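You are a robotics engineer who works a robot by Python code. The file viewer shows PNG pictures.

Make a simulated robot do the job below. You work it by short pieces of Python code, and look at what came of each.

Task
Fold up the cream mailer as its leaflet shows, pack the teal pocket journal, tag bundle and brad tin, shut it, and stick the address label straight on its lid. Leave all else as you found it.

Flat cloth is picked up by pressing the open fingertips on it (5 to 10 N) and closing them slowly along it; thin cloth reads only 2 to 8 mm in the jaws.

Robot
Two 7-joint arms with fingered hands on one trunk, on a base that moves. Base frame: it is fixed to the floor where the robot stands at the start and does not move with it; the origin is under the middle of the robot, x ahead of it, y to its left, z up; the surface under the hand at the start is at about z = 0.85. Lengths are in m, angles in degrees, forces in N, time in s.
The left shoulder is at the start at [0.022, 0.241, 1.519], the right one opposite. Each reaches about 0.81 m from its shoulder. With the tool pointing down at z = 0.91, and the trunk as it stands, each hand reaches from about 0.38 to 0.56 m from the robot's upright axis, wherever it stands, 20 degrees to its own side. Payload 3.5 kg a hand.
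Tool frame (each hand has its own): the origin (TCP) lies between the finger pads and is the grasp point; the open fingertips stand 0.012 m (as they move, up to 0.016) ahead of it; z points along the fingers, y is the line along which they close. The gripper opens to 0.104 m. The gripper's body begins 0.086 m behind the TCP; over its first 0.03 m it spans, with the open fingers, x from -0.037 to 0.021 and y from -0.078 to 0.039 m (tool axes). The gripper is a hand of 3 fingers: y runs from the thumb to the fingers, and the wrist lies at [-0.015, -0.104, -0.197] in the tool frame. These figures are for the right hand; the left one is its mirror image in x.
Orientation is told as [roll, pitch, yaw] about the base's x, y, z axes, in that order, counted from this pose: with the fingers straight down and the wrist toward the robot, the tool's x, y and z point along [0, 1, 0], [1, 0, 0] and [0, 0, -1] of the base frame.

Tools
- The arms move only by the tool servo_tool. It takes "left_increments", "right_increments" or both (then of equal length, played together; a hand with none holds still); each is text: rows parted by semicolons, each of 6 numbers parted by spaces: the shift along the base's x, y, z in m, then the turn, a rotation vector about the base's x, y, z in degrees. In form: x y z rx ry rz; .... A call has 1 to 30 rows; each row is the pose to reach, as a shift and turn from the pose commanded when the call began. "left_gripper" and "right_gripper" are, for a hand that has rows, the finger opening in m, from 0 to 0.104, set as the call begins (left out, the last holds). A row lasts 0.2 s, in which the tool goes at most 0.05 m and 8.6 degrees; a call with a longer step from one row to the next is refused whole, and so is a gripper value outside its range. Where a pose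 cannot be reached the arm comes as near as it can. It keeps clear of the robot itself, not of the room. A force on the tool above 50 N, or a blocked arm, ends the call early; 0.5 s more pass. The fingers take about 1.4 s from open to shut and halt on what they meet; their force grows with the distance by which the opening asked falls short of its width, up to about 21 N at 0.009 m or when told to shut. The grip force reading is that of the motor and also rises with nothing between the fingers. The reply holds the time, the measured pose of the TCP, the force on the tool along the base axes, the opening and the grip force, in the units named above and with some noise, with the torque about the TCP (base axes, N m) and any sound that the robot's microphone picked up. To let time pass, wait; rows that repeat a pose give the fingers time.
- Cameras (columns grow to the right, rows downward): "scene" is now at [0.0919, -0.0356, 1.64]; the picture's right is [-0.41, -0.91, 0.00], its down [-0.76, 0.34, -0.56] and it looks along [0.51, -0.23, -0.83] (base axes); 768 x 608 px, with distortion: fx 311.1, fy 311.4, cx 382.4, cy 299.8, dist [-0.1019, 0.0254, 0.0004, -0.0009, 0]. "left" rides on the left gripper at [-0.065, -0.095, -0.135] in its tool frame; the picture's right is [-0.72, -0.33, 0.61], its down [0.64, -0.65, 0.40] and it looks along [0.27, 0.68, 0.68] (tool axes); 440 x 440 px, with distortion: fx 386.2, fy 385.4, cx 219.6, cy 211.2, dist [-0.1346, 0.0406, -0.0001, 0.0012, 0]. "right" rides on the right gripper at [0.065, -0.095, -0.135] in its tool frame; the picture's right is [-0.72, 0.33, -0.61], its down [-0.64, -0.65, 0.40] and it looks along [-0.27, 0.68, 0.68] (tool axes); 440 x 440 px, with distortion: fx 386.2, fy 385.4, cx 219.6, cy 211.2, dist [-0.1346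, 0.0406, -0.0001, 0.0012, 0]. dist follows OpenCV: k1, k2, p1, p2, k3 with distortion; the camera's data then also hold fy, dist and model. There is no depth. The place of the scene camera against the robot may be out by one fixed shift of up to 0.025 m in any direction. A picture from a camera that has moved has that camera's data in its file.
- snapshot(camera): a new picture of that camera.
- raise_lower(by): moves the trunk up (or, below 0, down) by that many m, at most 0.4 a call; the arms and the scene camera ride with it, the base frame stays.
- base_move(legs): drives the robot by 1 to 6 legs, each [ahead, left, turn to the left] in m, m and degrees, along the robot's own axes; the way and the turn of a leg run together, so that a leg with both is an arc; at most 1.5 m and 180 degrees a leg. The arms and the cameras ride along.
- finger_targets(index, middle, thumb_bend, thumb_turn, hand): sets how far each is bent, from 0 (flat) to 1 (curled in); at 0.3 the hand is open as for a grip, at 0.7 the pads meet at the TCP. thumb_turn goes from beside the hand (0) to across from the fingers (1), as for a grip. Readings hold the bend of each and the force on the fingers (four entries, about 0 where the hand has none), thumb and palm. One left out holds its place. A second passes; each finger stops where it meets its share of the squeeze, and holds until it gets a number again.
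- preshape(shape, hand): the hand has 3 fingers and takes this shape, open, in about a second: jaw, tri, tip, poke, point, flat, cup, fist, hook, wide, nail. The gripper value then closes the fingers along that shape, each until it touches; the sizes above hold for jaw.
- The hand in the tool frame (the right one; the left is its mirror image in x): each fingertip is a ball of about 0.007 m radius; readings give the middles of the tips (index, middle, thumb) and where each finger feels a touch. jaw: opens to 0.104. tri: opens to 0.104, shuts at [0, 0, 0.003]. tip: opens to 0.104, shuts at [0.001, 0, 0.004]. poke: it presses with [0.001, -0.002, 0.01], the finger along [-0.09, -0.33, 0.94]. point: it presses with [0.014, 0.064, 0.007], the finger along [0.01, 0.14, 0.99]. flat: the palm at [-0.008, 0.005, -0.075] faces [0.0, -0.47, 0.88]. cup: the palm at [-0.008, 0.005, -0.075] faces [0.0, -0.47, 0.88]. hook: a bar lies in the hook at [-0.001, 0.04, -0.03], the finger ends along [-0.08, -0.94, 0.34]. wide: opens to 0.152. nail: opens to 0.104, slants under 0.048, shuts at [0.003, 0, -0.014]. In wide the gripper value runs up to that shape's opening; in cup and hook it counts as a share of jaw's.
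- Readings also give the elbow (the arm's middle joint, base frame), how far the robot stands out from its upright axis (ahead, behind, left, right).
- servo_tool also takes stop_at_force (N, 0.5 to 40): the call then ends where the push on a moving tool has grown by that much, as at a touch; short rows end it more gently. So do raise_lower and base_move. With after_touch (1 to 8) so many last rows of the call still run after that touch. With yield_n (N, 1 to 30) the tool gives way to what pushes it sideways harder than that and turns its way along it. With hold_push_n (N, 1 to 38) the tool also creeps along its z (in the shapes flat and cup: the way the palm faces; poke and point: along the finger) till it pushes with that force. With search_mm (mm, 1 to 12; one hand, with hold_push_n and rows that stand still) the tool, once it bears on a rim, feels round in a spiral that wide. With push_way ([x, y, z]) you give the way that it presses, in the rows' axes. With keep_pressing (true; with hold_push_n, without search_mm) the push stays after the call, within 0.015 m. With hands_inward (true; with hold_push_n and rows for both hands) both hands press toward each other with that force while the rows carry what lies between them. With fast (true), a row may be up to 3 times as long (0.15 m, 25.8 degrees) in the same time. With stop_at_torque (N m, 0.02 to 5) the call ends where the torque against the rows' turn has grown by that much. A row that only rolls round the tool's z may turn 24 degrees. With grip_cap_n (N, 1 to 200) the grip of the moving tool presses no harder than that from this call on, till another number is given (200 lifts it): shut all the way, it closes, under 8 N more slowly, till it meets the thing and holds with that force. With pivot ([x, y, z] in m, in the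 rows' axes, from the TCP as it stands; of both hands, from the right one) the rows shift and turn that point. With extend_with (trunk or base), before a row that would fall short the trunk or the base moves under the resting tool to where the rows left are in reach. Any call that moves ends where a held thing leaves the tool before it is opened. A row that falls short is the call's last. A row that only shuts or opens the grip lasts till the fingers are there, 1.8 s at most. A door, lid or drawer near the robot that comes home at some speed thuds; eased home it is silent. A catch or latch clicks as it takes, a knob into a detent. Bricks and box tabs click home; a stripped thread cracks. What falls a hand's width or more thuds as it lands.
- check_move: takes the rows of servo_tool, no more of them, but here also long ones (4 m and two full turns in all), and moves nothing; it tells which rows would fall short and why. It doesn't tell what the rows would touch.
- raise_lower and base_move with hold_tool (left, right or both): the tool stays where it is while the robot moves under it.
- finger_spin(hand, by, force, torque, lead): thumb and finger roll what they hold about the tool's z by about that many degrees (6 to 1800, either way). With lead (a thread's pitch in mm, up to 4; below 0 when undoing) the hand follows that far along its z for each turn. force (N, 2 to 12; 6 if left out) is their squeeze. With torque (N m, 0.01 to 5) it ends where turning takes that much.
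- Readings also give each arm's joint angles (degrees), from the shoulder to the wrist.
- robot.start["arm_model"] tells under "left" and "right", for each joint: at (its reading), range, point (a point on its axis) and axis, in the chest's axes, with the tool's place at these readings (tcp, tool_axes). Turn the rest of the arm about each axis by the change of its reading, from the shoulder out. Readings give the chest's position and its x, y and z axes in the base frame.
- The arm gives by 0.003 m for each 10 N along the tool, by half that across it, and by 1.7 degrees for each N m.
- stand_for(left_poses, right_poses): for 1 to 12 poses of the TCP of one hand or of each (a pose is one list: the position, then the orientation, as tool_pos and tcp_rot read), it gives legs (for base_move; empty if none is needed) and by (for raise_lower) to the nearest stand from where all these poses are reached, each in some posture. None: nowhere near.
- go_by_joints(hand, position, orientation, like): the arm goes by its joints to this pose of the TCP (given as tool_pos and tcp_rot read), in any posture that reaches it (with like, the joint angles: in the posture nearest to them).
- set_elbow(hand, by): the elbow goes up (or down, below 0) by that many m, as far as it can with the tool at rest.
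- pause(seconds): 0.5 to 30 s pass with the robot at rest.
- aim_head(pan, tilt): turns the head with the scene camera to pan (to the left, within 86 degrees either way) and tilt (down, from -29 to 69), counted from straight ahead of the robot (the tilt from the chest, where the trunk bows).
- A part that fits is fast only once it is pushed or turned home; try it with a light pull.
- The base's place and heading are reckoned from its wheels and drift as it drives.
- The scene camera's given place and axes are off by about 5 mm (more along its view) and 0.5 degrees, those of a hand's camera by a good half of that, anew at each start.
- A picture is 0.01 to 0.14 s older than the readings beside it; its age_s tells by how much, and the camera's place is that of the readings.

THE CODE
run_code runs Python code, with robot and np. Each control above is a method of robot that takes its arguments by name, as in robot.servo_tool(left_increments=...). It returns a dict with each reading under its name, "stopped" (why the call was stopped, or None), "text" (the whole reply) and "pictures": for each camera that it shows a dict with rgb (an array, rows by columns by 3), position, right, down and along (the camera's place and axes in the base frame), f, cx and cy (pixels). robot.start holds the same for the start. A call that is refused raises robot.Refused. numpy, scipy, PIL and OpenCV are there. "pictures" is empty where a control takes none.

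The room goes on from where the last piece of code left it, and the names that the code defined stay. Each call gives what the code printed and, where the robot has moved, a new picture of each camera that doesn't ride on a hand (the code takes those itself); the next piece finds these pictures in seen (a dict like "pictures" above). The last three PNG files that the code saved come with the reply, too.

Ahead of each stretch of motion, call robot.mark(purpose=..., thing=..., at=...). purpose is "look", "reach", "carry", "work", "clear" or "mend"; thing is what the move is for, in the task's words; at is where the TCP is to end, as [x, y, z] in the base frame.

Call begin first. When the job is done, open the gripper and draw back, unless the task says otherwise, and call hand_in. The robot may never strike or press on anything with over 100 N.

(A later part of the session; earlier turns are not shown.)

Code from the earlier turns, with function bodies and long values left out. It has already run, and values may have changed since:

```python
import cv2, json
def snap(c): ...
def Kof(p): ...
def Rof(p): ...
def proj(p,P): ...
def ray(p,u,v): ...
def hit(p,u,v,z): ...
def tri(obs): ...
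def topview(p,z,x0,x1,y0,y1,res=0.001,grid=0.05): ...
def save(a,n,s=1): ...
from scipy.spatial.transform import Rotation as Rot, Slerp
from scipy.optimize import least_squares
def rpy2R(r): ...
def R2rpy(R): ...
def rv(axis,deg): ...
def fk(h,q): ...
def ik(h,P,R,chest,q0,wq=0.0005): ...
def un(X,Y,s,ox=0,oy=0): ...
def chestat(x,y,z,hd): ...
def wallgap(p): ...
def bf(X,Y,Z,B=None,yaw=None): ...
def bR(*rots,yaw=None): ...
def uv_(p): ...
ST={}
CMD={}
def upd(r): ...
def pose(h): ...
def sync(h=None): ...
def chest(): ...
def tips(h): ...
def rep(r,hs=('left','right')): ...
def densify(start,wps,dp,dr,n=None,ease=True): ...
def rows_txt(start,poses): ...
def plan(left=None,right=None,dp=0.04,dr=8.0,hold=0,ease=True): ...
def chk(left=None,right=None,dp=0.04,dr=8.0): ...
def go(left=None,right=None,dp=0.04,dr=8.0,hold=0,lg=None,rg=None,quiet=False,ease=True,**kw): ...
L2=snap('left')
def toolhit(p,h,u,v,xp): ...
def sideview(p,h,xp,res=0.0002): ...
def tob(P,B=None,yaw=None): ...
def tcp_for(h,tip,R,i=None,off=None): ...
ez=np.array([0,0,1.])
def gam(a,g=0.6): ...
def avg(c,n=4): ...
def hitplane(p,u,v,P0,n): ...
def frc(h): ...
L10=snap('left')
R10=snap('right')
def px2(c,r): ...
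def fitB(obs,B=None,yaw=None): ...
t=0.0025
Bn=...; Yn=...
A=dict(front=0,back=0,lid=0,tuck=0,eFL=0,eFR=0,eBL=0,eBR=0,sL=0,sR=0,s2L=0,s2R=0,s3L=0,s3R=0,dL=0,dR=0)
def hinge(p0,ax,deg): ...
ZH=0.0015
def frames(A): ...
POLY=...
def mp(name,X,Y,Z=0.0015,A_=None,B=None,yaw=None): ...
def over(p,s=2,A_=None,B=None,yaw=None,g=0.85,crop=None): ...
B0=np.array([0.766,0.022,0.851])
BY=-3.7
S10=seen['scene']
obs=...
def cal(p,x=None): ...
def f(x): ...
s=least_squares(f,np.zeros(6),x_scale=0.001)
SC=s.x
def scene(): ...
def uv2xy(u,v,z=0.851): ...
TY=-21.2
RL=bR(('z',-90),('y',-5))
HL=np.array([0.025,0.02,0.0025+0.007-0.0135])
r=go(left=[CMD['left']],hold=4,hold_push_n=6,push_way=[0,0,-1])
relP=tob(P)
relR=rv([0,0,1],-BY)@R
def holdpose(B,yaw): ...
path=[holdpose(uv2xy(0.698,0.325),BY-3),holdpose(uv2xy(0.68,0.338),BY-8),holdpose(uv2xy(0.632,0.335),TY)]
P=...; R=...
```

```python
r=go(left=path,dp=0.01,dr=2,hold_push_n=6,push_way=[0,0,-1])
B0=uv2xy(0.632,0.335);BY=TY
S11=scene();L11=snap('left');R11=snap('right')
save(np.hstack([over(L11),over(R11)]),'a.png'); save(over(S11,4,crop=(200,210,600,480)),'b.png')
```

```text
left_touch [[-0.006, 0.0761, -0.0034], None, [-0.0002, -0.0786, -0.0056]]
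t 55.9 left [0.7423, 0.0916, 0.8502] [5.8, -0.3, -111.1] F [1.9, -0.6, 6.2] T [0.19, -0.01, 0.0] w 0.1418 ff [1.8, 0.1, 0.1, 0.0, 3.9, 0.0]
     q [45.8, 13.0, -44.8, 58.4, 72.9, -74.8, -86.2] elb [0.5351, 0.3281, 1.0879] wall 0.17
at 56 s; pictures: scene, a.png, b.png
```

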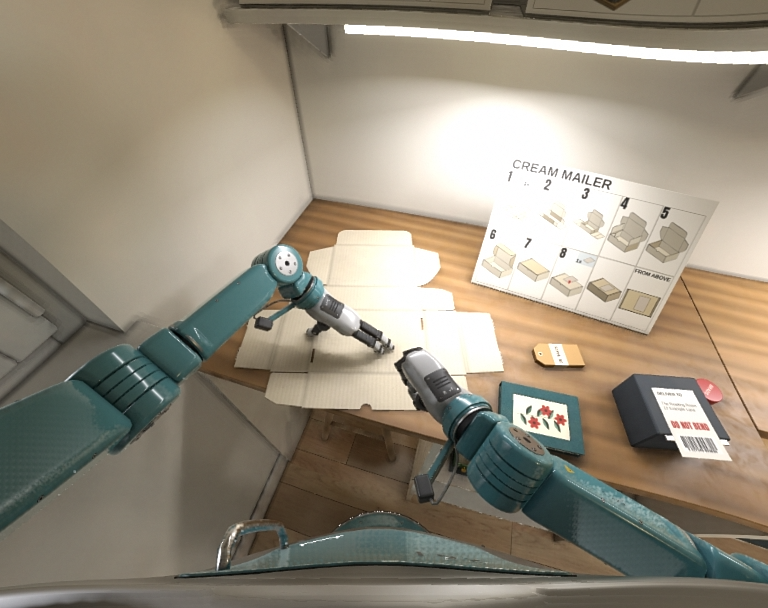

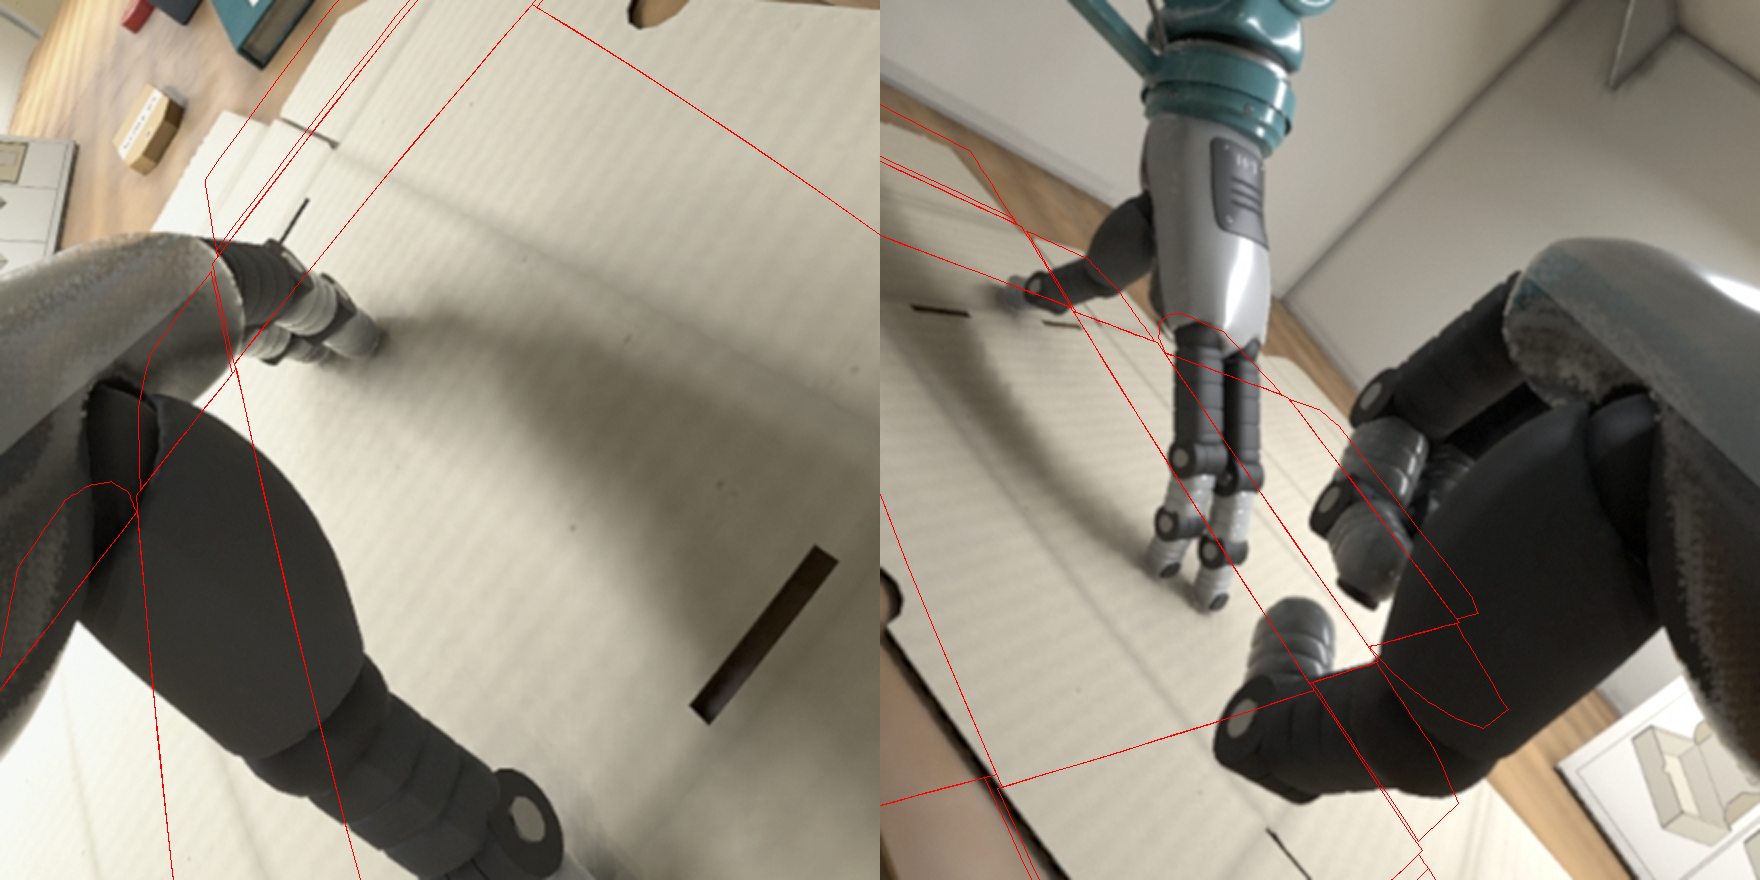

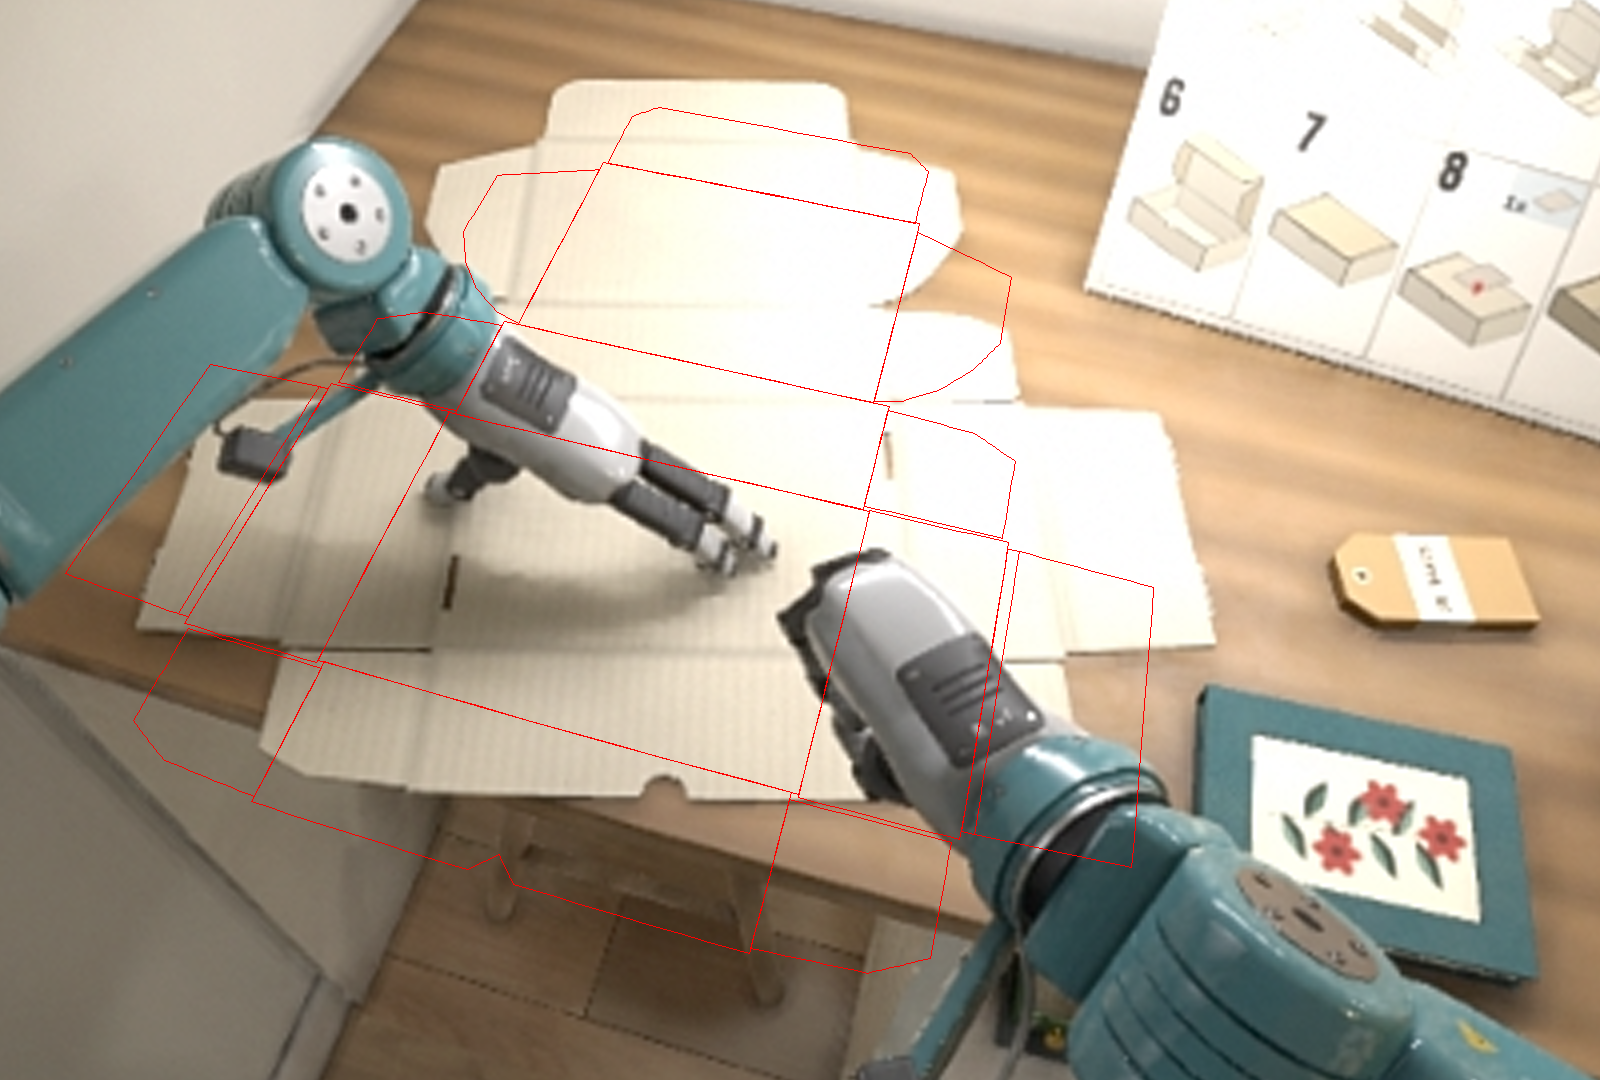

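```python
Bn,Yn=fitB([(L11,(-0.083,-0.120,t),(334/2,145/2)),(L11,(-0.059,-0.1155,t),(307/2,200/2)),(L11,(-0.0595,0.1155,t),(827/2,554/2)),(L11,(-0.027,0.1155,t),(700/2,715/2))],B=np.array([0.75,0.04,0.851]),yaw=-5)
Bn2,Yn2=fitB([(S11,(-0.083,0.120,t),un(430,650,4,200,210)),(S11,(-0.075,0.2735,t),un(137,627,4,200,210)),(S11,(-0.075,-0.2735,t),un(1215,644,4,200,210)),(S11,(0.074,-0.2735,t),un(1160,412,4,200,210))],B=np.array([0.75,0.04,0.851]),yaw=-5)
B0,BY=Bn,Yn
print(uv_(B0),[ (X,Y,uv_(bf(X,Y,0))) for X,Y in [(-0.1545,0.118),(-0.1545,0),(-0.149,0.168),(-0.136,0.193),(-0.075,0.2735)]])
print(tob(tips('left')).round(4))
save(np.hstack([over(L11),over(R11)]),'a.png')
```

```text
fit [ 0.7463  0.0384 -6.3076] res [ 0.9 -0.  -0.3  0.5 -0.5  0.4  0.5 -0.4]
fit [ 0.7489  0.0419 -6.3562] res [ 0.  -0.1 -1.  -0.3  1.1  0.  -0.1 -0.3]
[0.682 0.306] [(-0.1545, 0.118, array([0.502, 0.38 ])), (-0.1545, 0, array([0.532, 0.266])), (-0.149, 0.168, array([0.494, 0.43 ])), (-0.136, 0.193, array([0.501, 0.457])), (-0.075, 0.2735, array([0.539, 0.551]))]
[[-0.0353 -0.0209  0.0089]
 [-0.0248 -0.0419  0.0092]
 [ 0.0103  0.1289  0.0109]]
at 56 s; pictures: a.png
```

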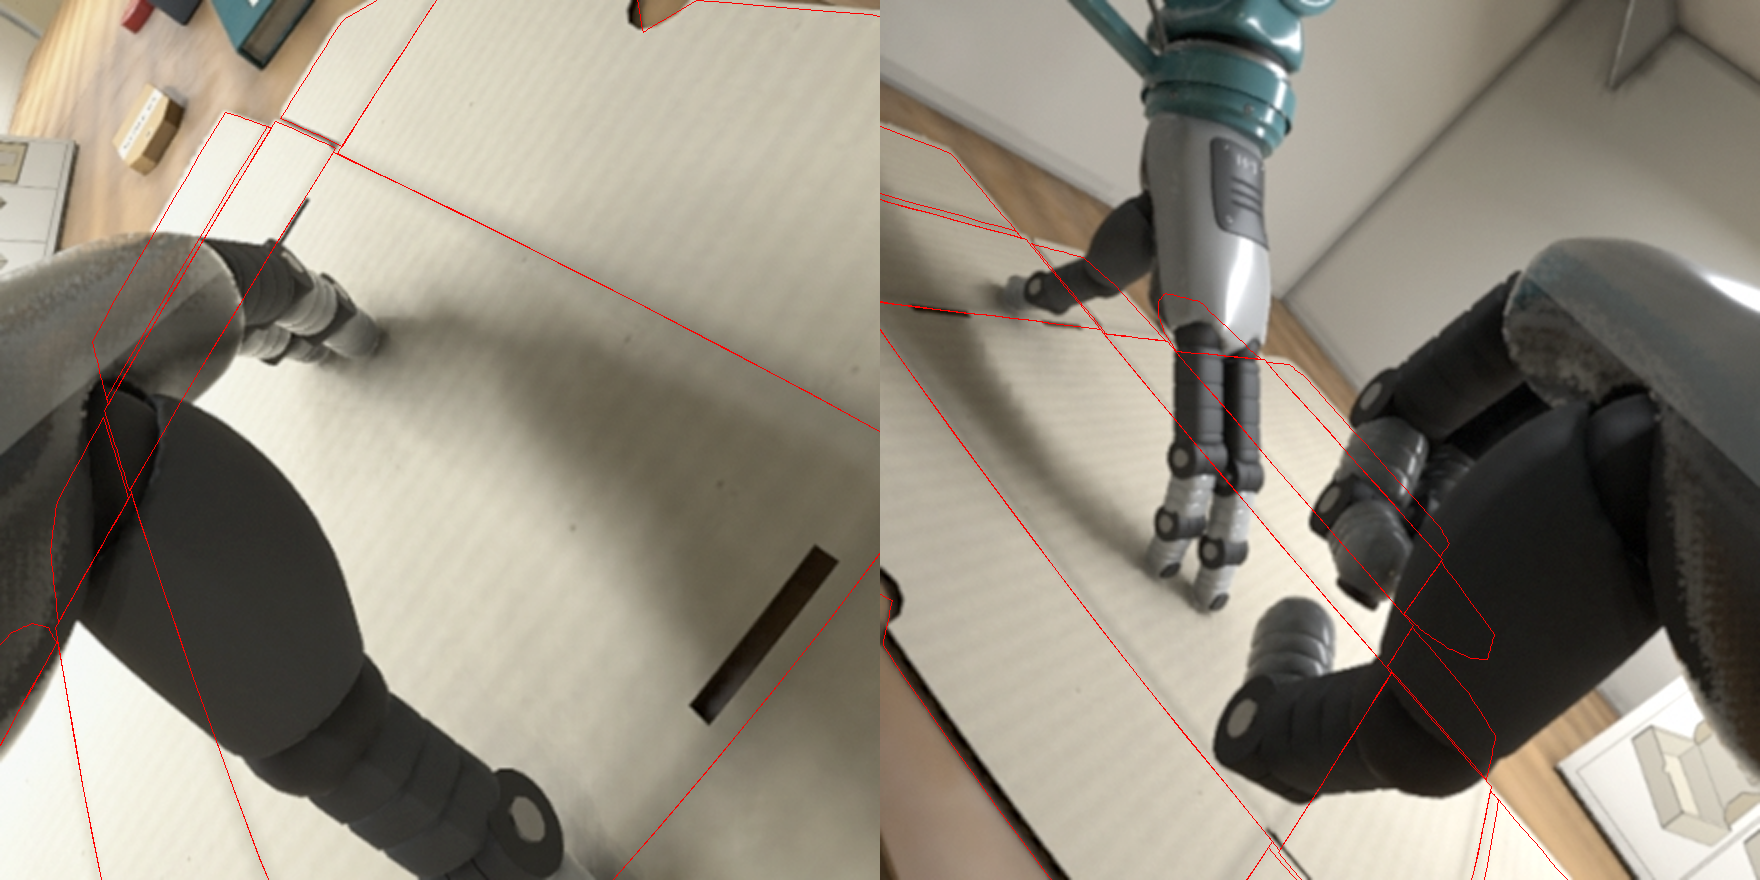

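```python
for n,u,v,xp in [('PIP',302,457,-0.016),('DIP',285,523,-0.015),('thIP',155,290,-0.011),('MCP~',317,335,-0.008),('thMCP~',215,255,0)]:
    print(n,toolhit(R11,'left',u/2,v/2,xp).round(4))
print(ST['left_fingertips'])
for n,u,v,xp in [('PIP',492,400,0.015),('DIP',450,498,0.014),('thIP',362,718,0.012)]:
    print(n,toolhit(R11,'right',u/2,v/2,xp).round(4))
print(ST['right_fingertips'])
Pp,Rp=np.array([0.5574,-0.3906,1.0803]),rpy2R([0.1,0,-5.3])
def th(p,P,R,u,v,xp):
    o=R.T@(p['position']-P); d=R.T@ray(p,u,v); return (o+d*(xp-o[0])/d[0]).round(4)
Pp,Rp=np.array([0.5277,0.0043,1.0431]),rpy2R([-0.1,0.1,-5.3])
print('jaw PIP',th(L2,Pp,Rp,343/2,328/2,-0.016),'DIP',th(L2,Pp,Rp,397/2,366/2,-0.015),'thIP',th(L2,Pp,Rp,540/2,750/2,-0.011))
```

```text
PIP [-0.016   0.0619 -0.0497]
DIP [-0.015   0.0739 -0.0276]
thIP [-0.011  -0.0567 -0.0295]
MCP~ [-0.008  0.027 -0.079]
thMCP~ [ 0.     -0.0503 -0.0582]
[[-0.0049, 0.0775, -0.0098], [0.0105, 0.0951, -0.0085], [0.0012, -0.079, -0.0121]]
PIP [ 0.015   0.0258 -0.0303]
DIP [ 0.014  -0.0021 -0.0288]
thIP [ 0.012 -0.048 -0.028]
[[0.0049, -0.0156, -0.037], [-0.0096, -0.0031, -0.0469], [0.0015, -0.0241, -0.0151]]
jaw PIP [-0.016   0.0464 -0.0378] DIP [-0.015   0.0489 -0.0167] thIP [-0.011  -0.0518 -0.0222]
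at 56 s; pictures: none, as the robot has not moved
```

```python
ex=rv([0,0,1],BY)@np.array([1.,0,0]); ey=rv([0,0,1],BY)@np.array([0,1.,0])
eu=np.array([0.932,-0.362,0]); ev=np.array([0.362,0.932,0])
TH=np.array([0.0005,-0.0588,0.0019])
RRf=bR(('y',-42),('z',30))
tipA=uv2xy(0.478,0.372,0.875); tipB=uv2xy(0.485,0.375,0.832); tipC=uv2xy(0.508,0.377,0.832)
print(tob(tipC))
RL=bR(('z',-90),('y',-3))
pl=[(pose('left')[0]+ez*0.012,pose('left')[1]),(bf(0.028,0.02,0.011),RL)]
pr=[tcp_for('right',tipA,RRf,off=TH),tcp_for('right',tipB,RRf,off=TH),tcp_for('right',tipC,RRf,off=TH)]
chk(left=pl,right=pr)
for P,R in pr:
    q,e,er,pts=ik('right',P,R,chest(),np.array(ST['right_joint angles'])); print(q.round(),e,pts[3].round(2),pts[5].round(2))
```

```text
[-0.14972033  0.11332399 -0.019     ]
every row is in reach
left fingertips at the last pose, as now bent (base frame): [[0.761, -0.02, 0.867], [0.775, -0.04, 0.866], [0.784, 0.135, 0.869]]
right fingertips at the last pose, as now bent (base frame): [[0.613, 0.174, 0.89], [0.621, 0.162, 0.904], [0.623, 0.175, 0.867]]
[  8.   0. -68.  94. -64. -43.  70.] 2.7037623656111707e-06 [ 0.31 -0.16  1.  ] [0.43 0.09 0.99]
[ 12.   0. -72.  83. -71. -43.  85.] 3.924509337202011e-06 [ 0.33 -0.16  1.  ] [0.44 0.09 0.95]
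[ 14.  -0. -70.  81. -69. -40.  85.] 4.164072870588672e-06 [ 0.34 -0.16  1.  ] [0.46 0.09 0.95]
at 56 s; pictures: scene
```

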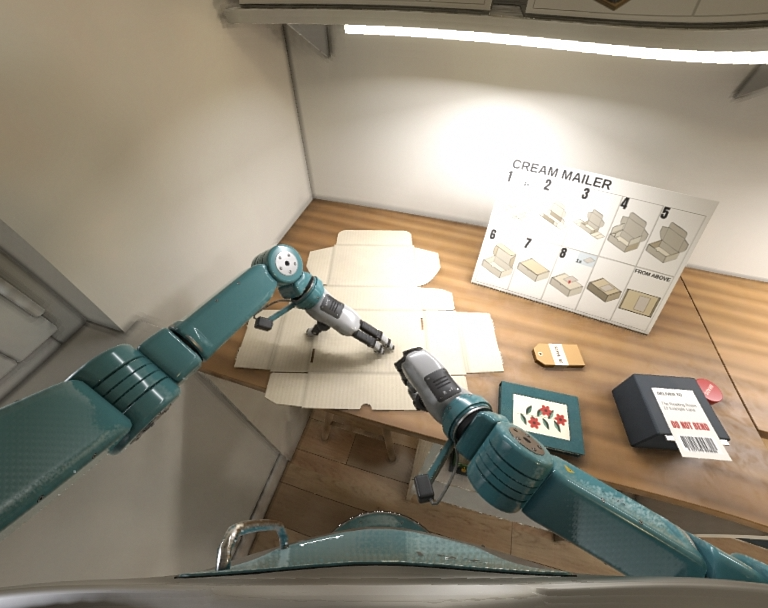

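```python
robot.mark(purpose='reach',thing='cream mailer front wall',at=list(pr[1][0]))
r=upd(robot.finger_targets(hand='right',thumb_bend=0.3,index=0.93)); print(r['right_fingertips'],r['right_bend'])
TH=np.array(r['right_fingertips'][2]); print(TH)
tipB=uv2xy(0.487,0.375,0.829)
sync('right')
go(left=[(CMD['left'][0]+ez*0.012,CMD['left'][1]),(bf(0.028,0.02,0.012),RL),(bf(0.028,0.02,0.004),RL)],right=[tcp_for('right',tipA,RRf,off=TH),tcp_for('right',tipB,RRf,off=TH)],dp=0.025,dr=6)
r=go(left=[(CMD['left'][0]-ez*0.003,RL)],hold=5,hold_push_n=11,push_way=[0,0,-1])
print(ST['right_fingertips'],uv_(tips('right')[2]),tips('right')[2],tob(tips('left')).round(3))
R12=snap('right');L12=snap('left'); save(np.hstack([over(L12),over(R12)]),'a.png')
```

```text
[[0.0055, -0.014, -0.0453], [-0.0096, -0.0031, -0.0469], [-0.0106, -0.0402, 0.0018]] [0.93, 0.93, 0.38, 1.0]
[-0.0106 -0.0402  0.0018]
STOPPED: stopped in row 4 (left hand): the held thing left the tool; the commanded pose is now the measured one
t 58.5 left [0.7409, 0.0918, 0.8545] [5.4, -0.1, -111.4] F [0.2, -0.9, -0.3] T [0.01, -0.03, -0.02] w 0.1391 ff [0.1, 0.1, 0.1, 0.1, 0.0, 0.0]
     q [45.8, 13.3, -44.8, 59.8, 72.7, -75.6, -85.0] elb [0.5353, 0.3298, 1.0894] wall 0.17
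t 58.5 right [0.6102, 0.0191, 0.9331] [0.0, -31.7, 20.6] F [0.2, 0.0, -0.7] T [-0.02, 0.0, 0.04] w 0.0505 ff [0.0, 0.0, 0.0, 0.0, 0.0, 0.0]
     q [2.2, 25.4, -54.8, 124.7, -32.3, -47.8, 48.6] elb [0.2723, -0.286, 1.0141] 
   left_mean force [1.12, -0.99, 10.51]
   left_touch [[-0.0064, 0.0774, -0.0045], [0.007, 0.0943, -0.0033], [0.0006, -0.0798, -0.0046]]
   right_mean force [0.04, -0.08, -0.2]
t 60.4 left [0.7442, 0.0899, 0.8492] [3.6, -0.5, -96.5] F [2.2, -0.3, 10.8] T [0.04, 0.0, -0.04] w 0.141 ff [1.3, 3.6, 0.0, 0.0, 5.8, 0.1]
     q [41.9, 14.9, -43.0, 65.5, 67.9, -69.1, -69.5] elb [0.5217, 0.3382, 1.0787] wall 0.17
[[0.0055, -0.014, -0.0453], [-0.0096, -0.0031, -0.0469], [-0.0153, -0.0572, 0.0001]] [0.536 0.195] [ 0.56999079 -0.01202097  0.90293522] [[-0.014 -0.026  0.008]
 [-0.001 -0.042  0.008]
 [-0.008  0.13   0.008]]
at 60 s; pictures: scene, a.png
```

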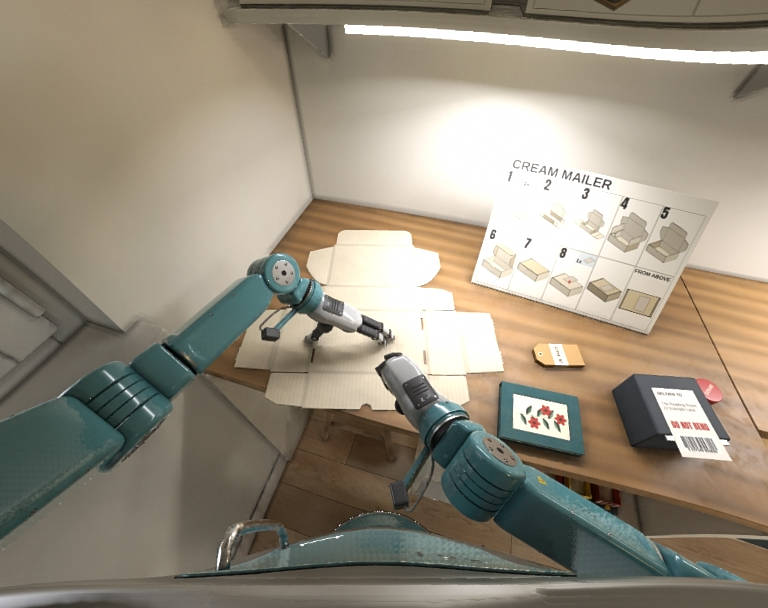

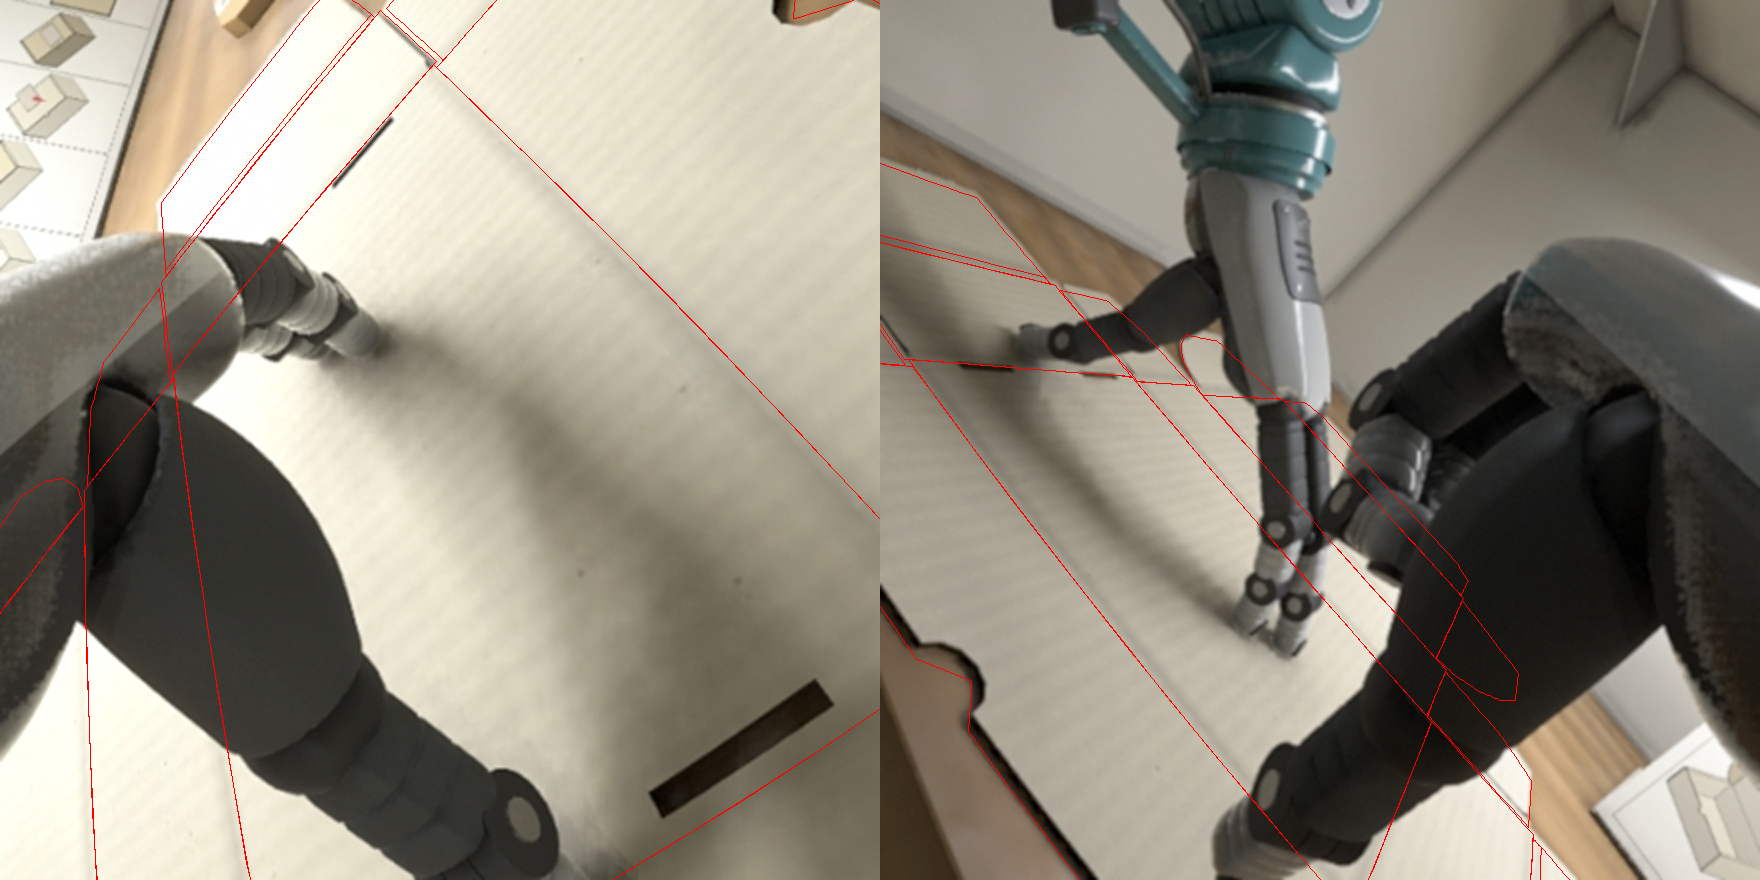

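```python
class Stop(Exception): pass
_go=go
def go(left=None,right=None,dp=0.04,dr=8.0,hold=0,lg=None,rg=None,quiet=False,ease=True,**kw):
    D=plan(left,right,dp,dr,hold,ease); n=len(next(iter(D.values()))); i0=0; first=True
    import re
    while i0<n:
        nch=int(np.ceil((n-i0)/30)); i1=i0+int(np.ceil((n-i0)/nch))
        a={h+'_increments':rows_txt(CMD[h],D[h][i0:i1]) for h in D}
        if first:
            if lg is not None: a['left_gripper']=lg
            if rg is not None: a['right_gripper']=rg
        first=False
        try: r=upd(robot.servo_tool(**a,**kw))
        except robot.Refused as e:
            if i0>0 and 'step' in str(e): 
                D=plan(**{h:D[h][i0:] for h in D},dp=dp,dr=dr,ease=False); n=len(next(iter(D.values()))); i0=0; continue
            raise
        s=r.get('stopped')
        if s:
            for h in D: sync(h)
            if 'held thing left' in s and kw.get('_x',True) and LOOSE:
                k=int(re.search(r'row (\d+)',s).group(1)); print('(resumed after:',s[:60],')')
                rest={h:D[h][min(i0+k-1,n-1):] for h in D}
                D=plan(**rest,dp=dp,dr=dr,ease=False); n=len(next(iter(D.values()))); i0=0; continue
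            if not quiet: rep(r,tuple(D))
            if 'stop_at_force' in kw and 'as much as was asked' in s: return r
            raise Stop(s)
        if 'hold_push_n' in kw or 'yield_n' in kw:
            if i1<n:
                for h in D:
                    d=pose(h)[0]-D[h][i1-1][0]; D[h]=[(p+d,q) for p,q in D[h]]
            for h in D: sync(h)
        else:
            for h in D:
                CMD[h]=D[h][i1-1]; e=np.linalg.norm(pose(h)[0]-CMD[h][0])
                if e>0.005: print('!!',h,'off by',round(e,4))
        i0=i1
    if not quiet: rep(r,tuple(D))
    return r
LOOSE=True
TH=np.array(ST['right_fingertips'][2])
go(right=[tcp_for('right',uv2xy(0.485,0.33,0.885),RRf,off=TH),tcp_for('right',tipA,RRf,off=TH),tcp_for('right',tipB,RRf,off=TH)],dp=0.025,dr=6)
print(ST['right_fingertips'],uv_(tips('right')[2]),tips('right')[2])
R12=snap('right'); im=over(R12); 
for v in np.arange(0.2,0.6,0.01):
    uv=(proj(R12,uv2xy(0.518,v))[0]+.5)*2; cv2.circle(im,(int(uv[0]),int(uv[1])),2,(0,255,0),-1)
save(im,'a.png')
```

```text
left_touch [[-0.0055, 0.0786, -0.005], [0.0047, 0.0945, -0.0036], [0.0008, -0.0789, -0.0046]]
t 63.3 right [0.6224, 0.2059, 0.8668] [0.3, -42.0, 23.5] F [0.5, -0.9, -0.9] T [0.0, -0.04, 0.0] w 0.0505 ff [0.0, 0.0, 0.1, 0.1, 0.0, 0.0]
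     q [14.5, -1.8, -76.6, 79.2, -70.8, -46.0, 88.6] elb [0.3376, -0.1478, 1.0038] 
[[0.0055, -0.014, -0.0453], [-0.0096, -0.0031, -0.0469], [-0.0153, -0.0572, 0.0001]] [0.486 0.377] [0.58962881 0.17496773 0.82839188]
at 63 s; pictures: scene, a.png
```

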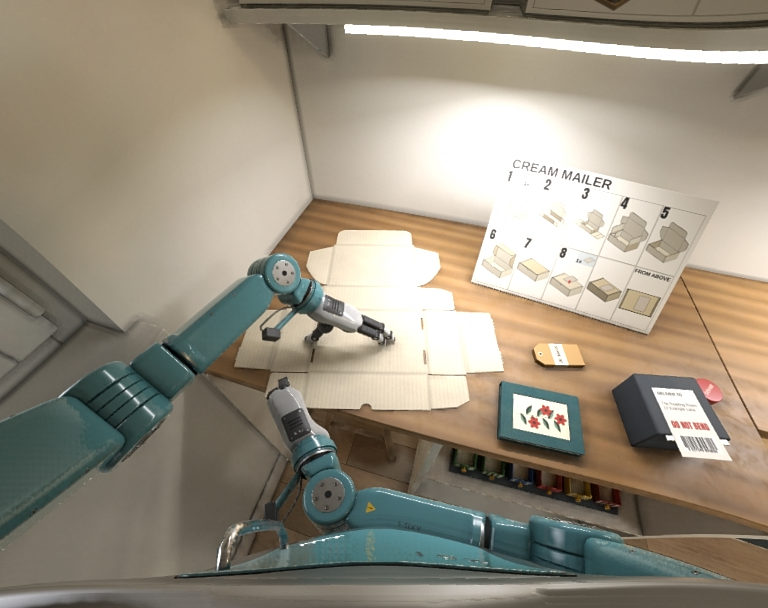

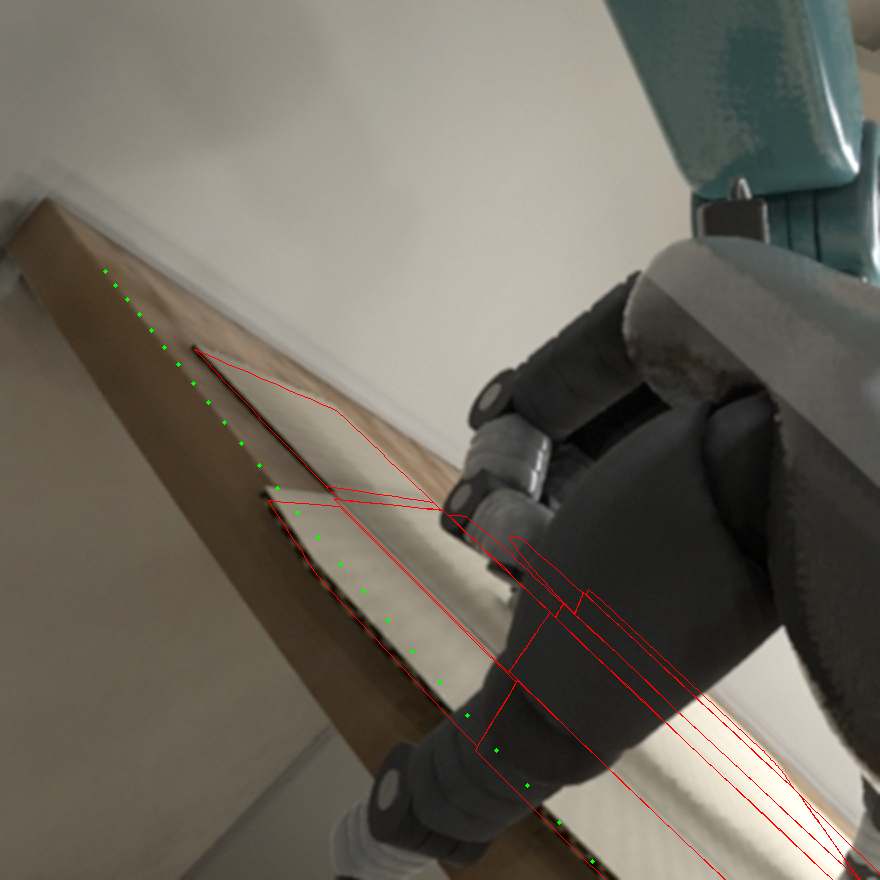

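```python
def fw(th,r,Y,gap=0.0085):
    a=np.radians(th); return bf(-0.0805-r*np.cos(a)-gap*np.sin(a),Y,ZH+r*np.sin(a)-gap*np.cos(a))
robot.mark(purpose='work',thing='cream mailer front wall',at=list(tcp_for('right',fw(125,0.058,-0.085),RRf,off=TH)[0]))
r=go(right=[tcp_for('right',uv2xy(0.5085,0.377,0.831),RRf,off=TH)],dp=0.005,ease=False,stop_at_force=3.5)
print(uv_(tips('right')[2]))
r=go(right=[tcp_for('right',uv2xy(0.5085,0.377,0.859),RRf,off=TH),tcp_for('right',fw(20,0.064,0.108),RRf,off=TH)],dp=0.006,ease=False,hold=2)
print(tob(tips('right')[2]),frc('right'),frc('left'))
R13=snap('right'); A['front']=25; save(over(R13),'a.png')
```

```text
left_touch [[-0.0057, 0.0759, -0.0039], [0.014, 0.0916, -0.0023], [0.001, -0.0789, -0.0055]]
   right_touch [None, None, [-0.0152, -0.0486, -0.0153]]
t 64.8 right [0.6419, 0.1994, 0.872] [0.3, -42.0, 23.4] F [-1.7, -0.2, -0.1] T [0.06, 0.01, -0.06] w 0.0512 ff [0.0, 0.1, 0.0, 0.1, 2.0, 0.0]
     q [16.2, -1.4, -74.8, 79.1, -68.6, -44.1, 87.5] elb [0.3483, -0.1513, 1.0045] 
[0.506 0.377]
   left_mean force [2.05, -1.42, 9.38]
   left_touch [[-0.0052, 0.0772, -0.0042], [0.0156, 0.092, -0.0034], [0.0002, -0.0796, -0.0051]]
   right_mean force [-2.91, 1.84, -3.31]
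   right_touch [None, None, [-0.015, -0.0415, -0.0138]]
t 67.0 right [0.6482, 0.1936, 0.9058] [0.7, -42.0, 22.9] F [-4.0, 2.6, -2.2] T [0.13, -0.01, -0.13] w 0.0458 ff [0.0, 0.1, 0.0, 0.0, 4.6, 0.0]
     q [16.4, 0.1, -72.9, 87.3, -61.3, -45.4, 78.0] elb [0.3491, -0.1606, 1.0051] 
[-0.13506625  0.11397062  0.02194451] [-4.3  2.1 -2.2] [ 2.4 -1.2  9.5]
at 67 s; pictures: scene, a.png
```

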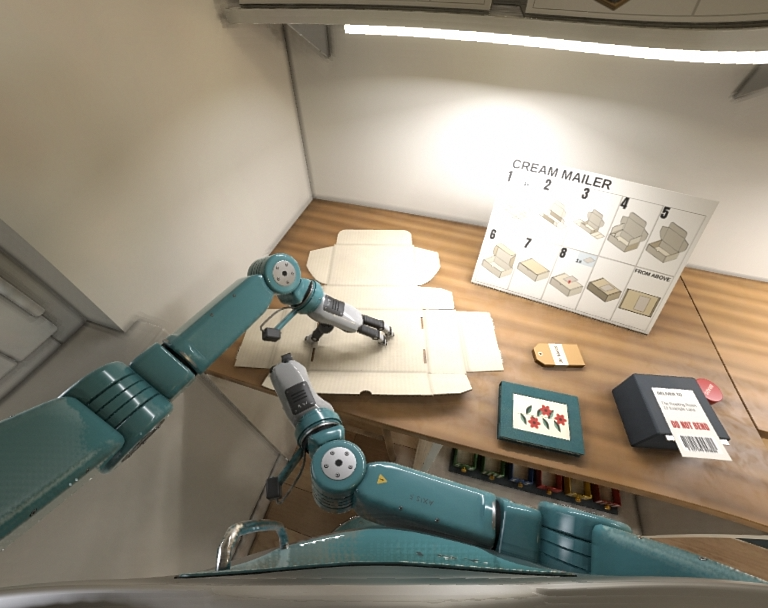

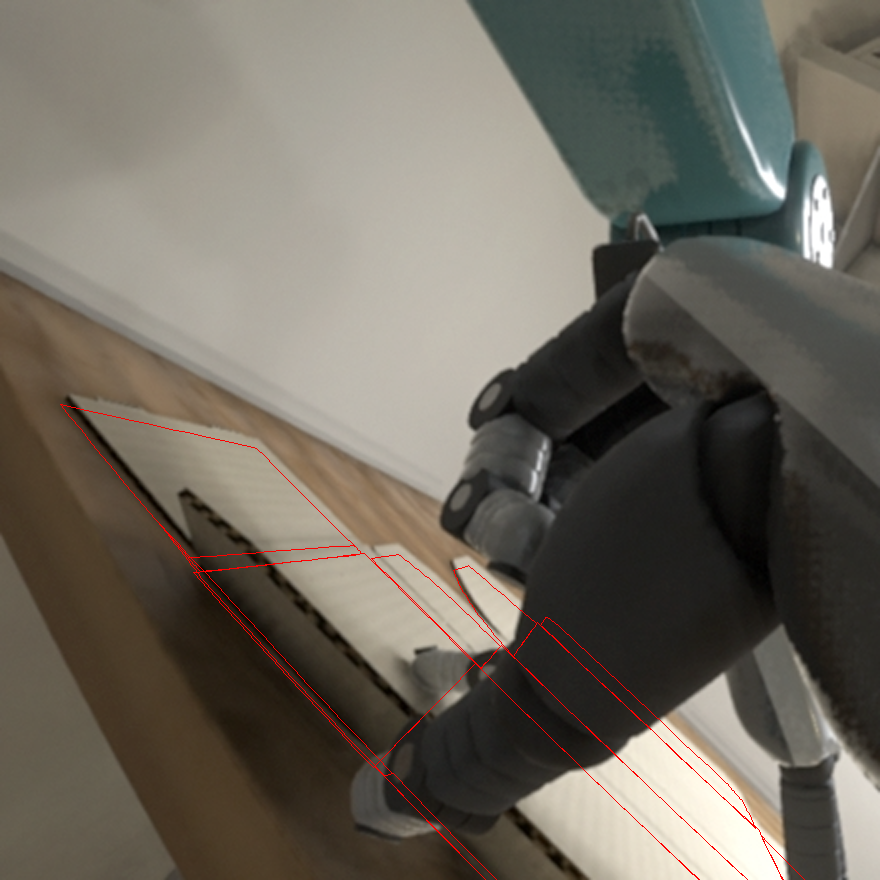

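```python
print(A, mp('front',-0.1545,0.118), proj(R13,mp('eFL',-0.136,0.193))*2)
r=go(left=[CMD['left']],hold=4,hold_push_n=17,push_way=[0,0,-1])
path=[tcp_for('right',fw(th,r_,Y),bR(('y',-p_),('z',yw)),off=TH) for th,r_,Y,p_,yw in [(35,0.061,0.088,50,28),(50,0.057,0.04,55,24),(62,0.056,-0.01,55,20),(75,0.057,-0.055,52,15),(90,0.059,-0.075,48,12)]]
r=chk(right=path,dp=0.012,dr=4)
if 'every row' in r['text']:
    r=go(right=path,dp=0.012,dr=4,hold=2)
    print(tob(tips('right')[2]),frc('right'),frc('left'),ST['right_fingertips'])
    A['front']=90;R14=snap('right');L14=snap('left'); save(np.hstack([over(L14),over(R14)]),'a.png')
```

```text
{'front': 25, 'back': 0, 'lid': 0, 'tuck': 0, 'eFL': 0, 'eFR': 0, 'eBL': 0, 'eBR': 0, 'sL': 0, 'sR': 0, 's2L': 0, 's2R': 0, 's3L': 0, 's3R': 0, 'dL': 0, 'dR': 0} [0.61258425 0.1718791  0.88377375] [[156.80190147 520.18129093]]
   left_mean force [2.76, -0.61, 15.51]
   left_touch [[-0.0063, 0.0791, -0.0053], [0.0064, 0.0941, -0.0045], [0.0001, -0.0789, -0.0061]]
   right_mean force [-2.27, 1.68, -3.03]
   right_touch [None, None, [-0.0162, -0.04, -0.0143]]
t 68.3 left [0.744, 0.089, 0.849] [3.5, -0.5, -95.8] F [1.9, -0.9, 16.9] T [-0.02, 0.02, 0.08] w 0.1414 ff [4.5, 3.8, 0.0, 0.1, 9.0, 0.0]
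     q [41.8, 14.8, -42.9, 65.4, 67.7, -68.8, -69.0] elb [0.5235, 0.3379, 1.0783] wall 0.17
every row is in reach
right fingertips at the last pose, as now bent (base frame): [[0.643, -0.006, 0.975], [0.65, -0.019, 0.983], [0.659, -0.025, 0.919]]
   left_mean force [2.78, -0.94, 16.92]
   left_touch [[-0.0072, 0.0795, -0.005], [0.0074, 0.095, -0.0038], [-0.0004, -0.0803, -0.0057]]
   right_mean force [-3.29, 2.28, -0.52]
   right_touch [None, None, [-0.0169, -0.0424, 0.0068]]
t 73.4 right [0.6842, -0.0059, 0.9552] [0.5, -47.7, 5.1] F [-2.7, 2.6, 0.3] T [0.11, 0.08, -0.12] w 0.0457 ff [0.1, 0.0, 0.0, 0.0, 3.3, 0.0]
     q [12.6, 22.9, -62.4, 111.2, -61.9, -54.7, 81.1] elb [0.3205, -0.2773, 1.0154] 
[-0.08209436 -0.07202253  0.06833441] [-3.   2.3  0.3] [ 1.9 -1.1 17.4] [[0.0055, -0.014, -0.0453], [-0.0096, -0.0031, -0.0469], [-0.0158, -0.046, 0.0026]]
at 73 s; pictures: scene, a.png
```

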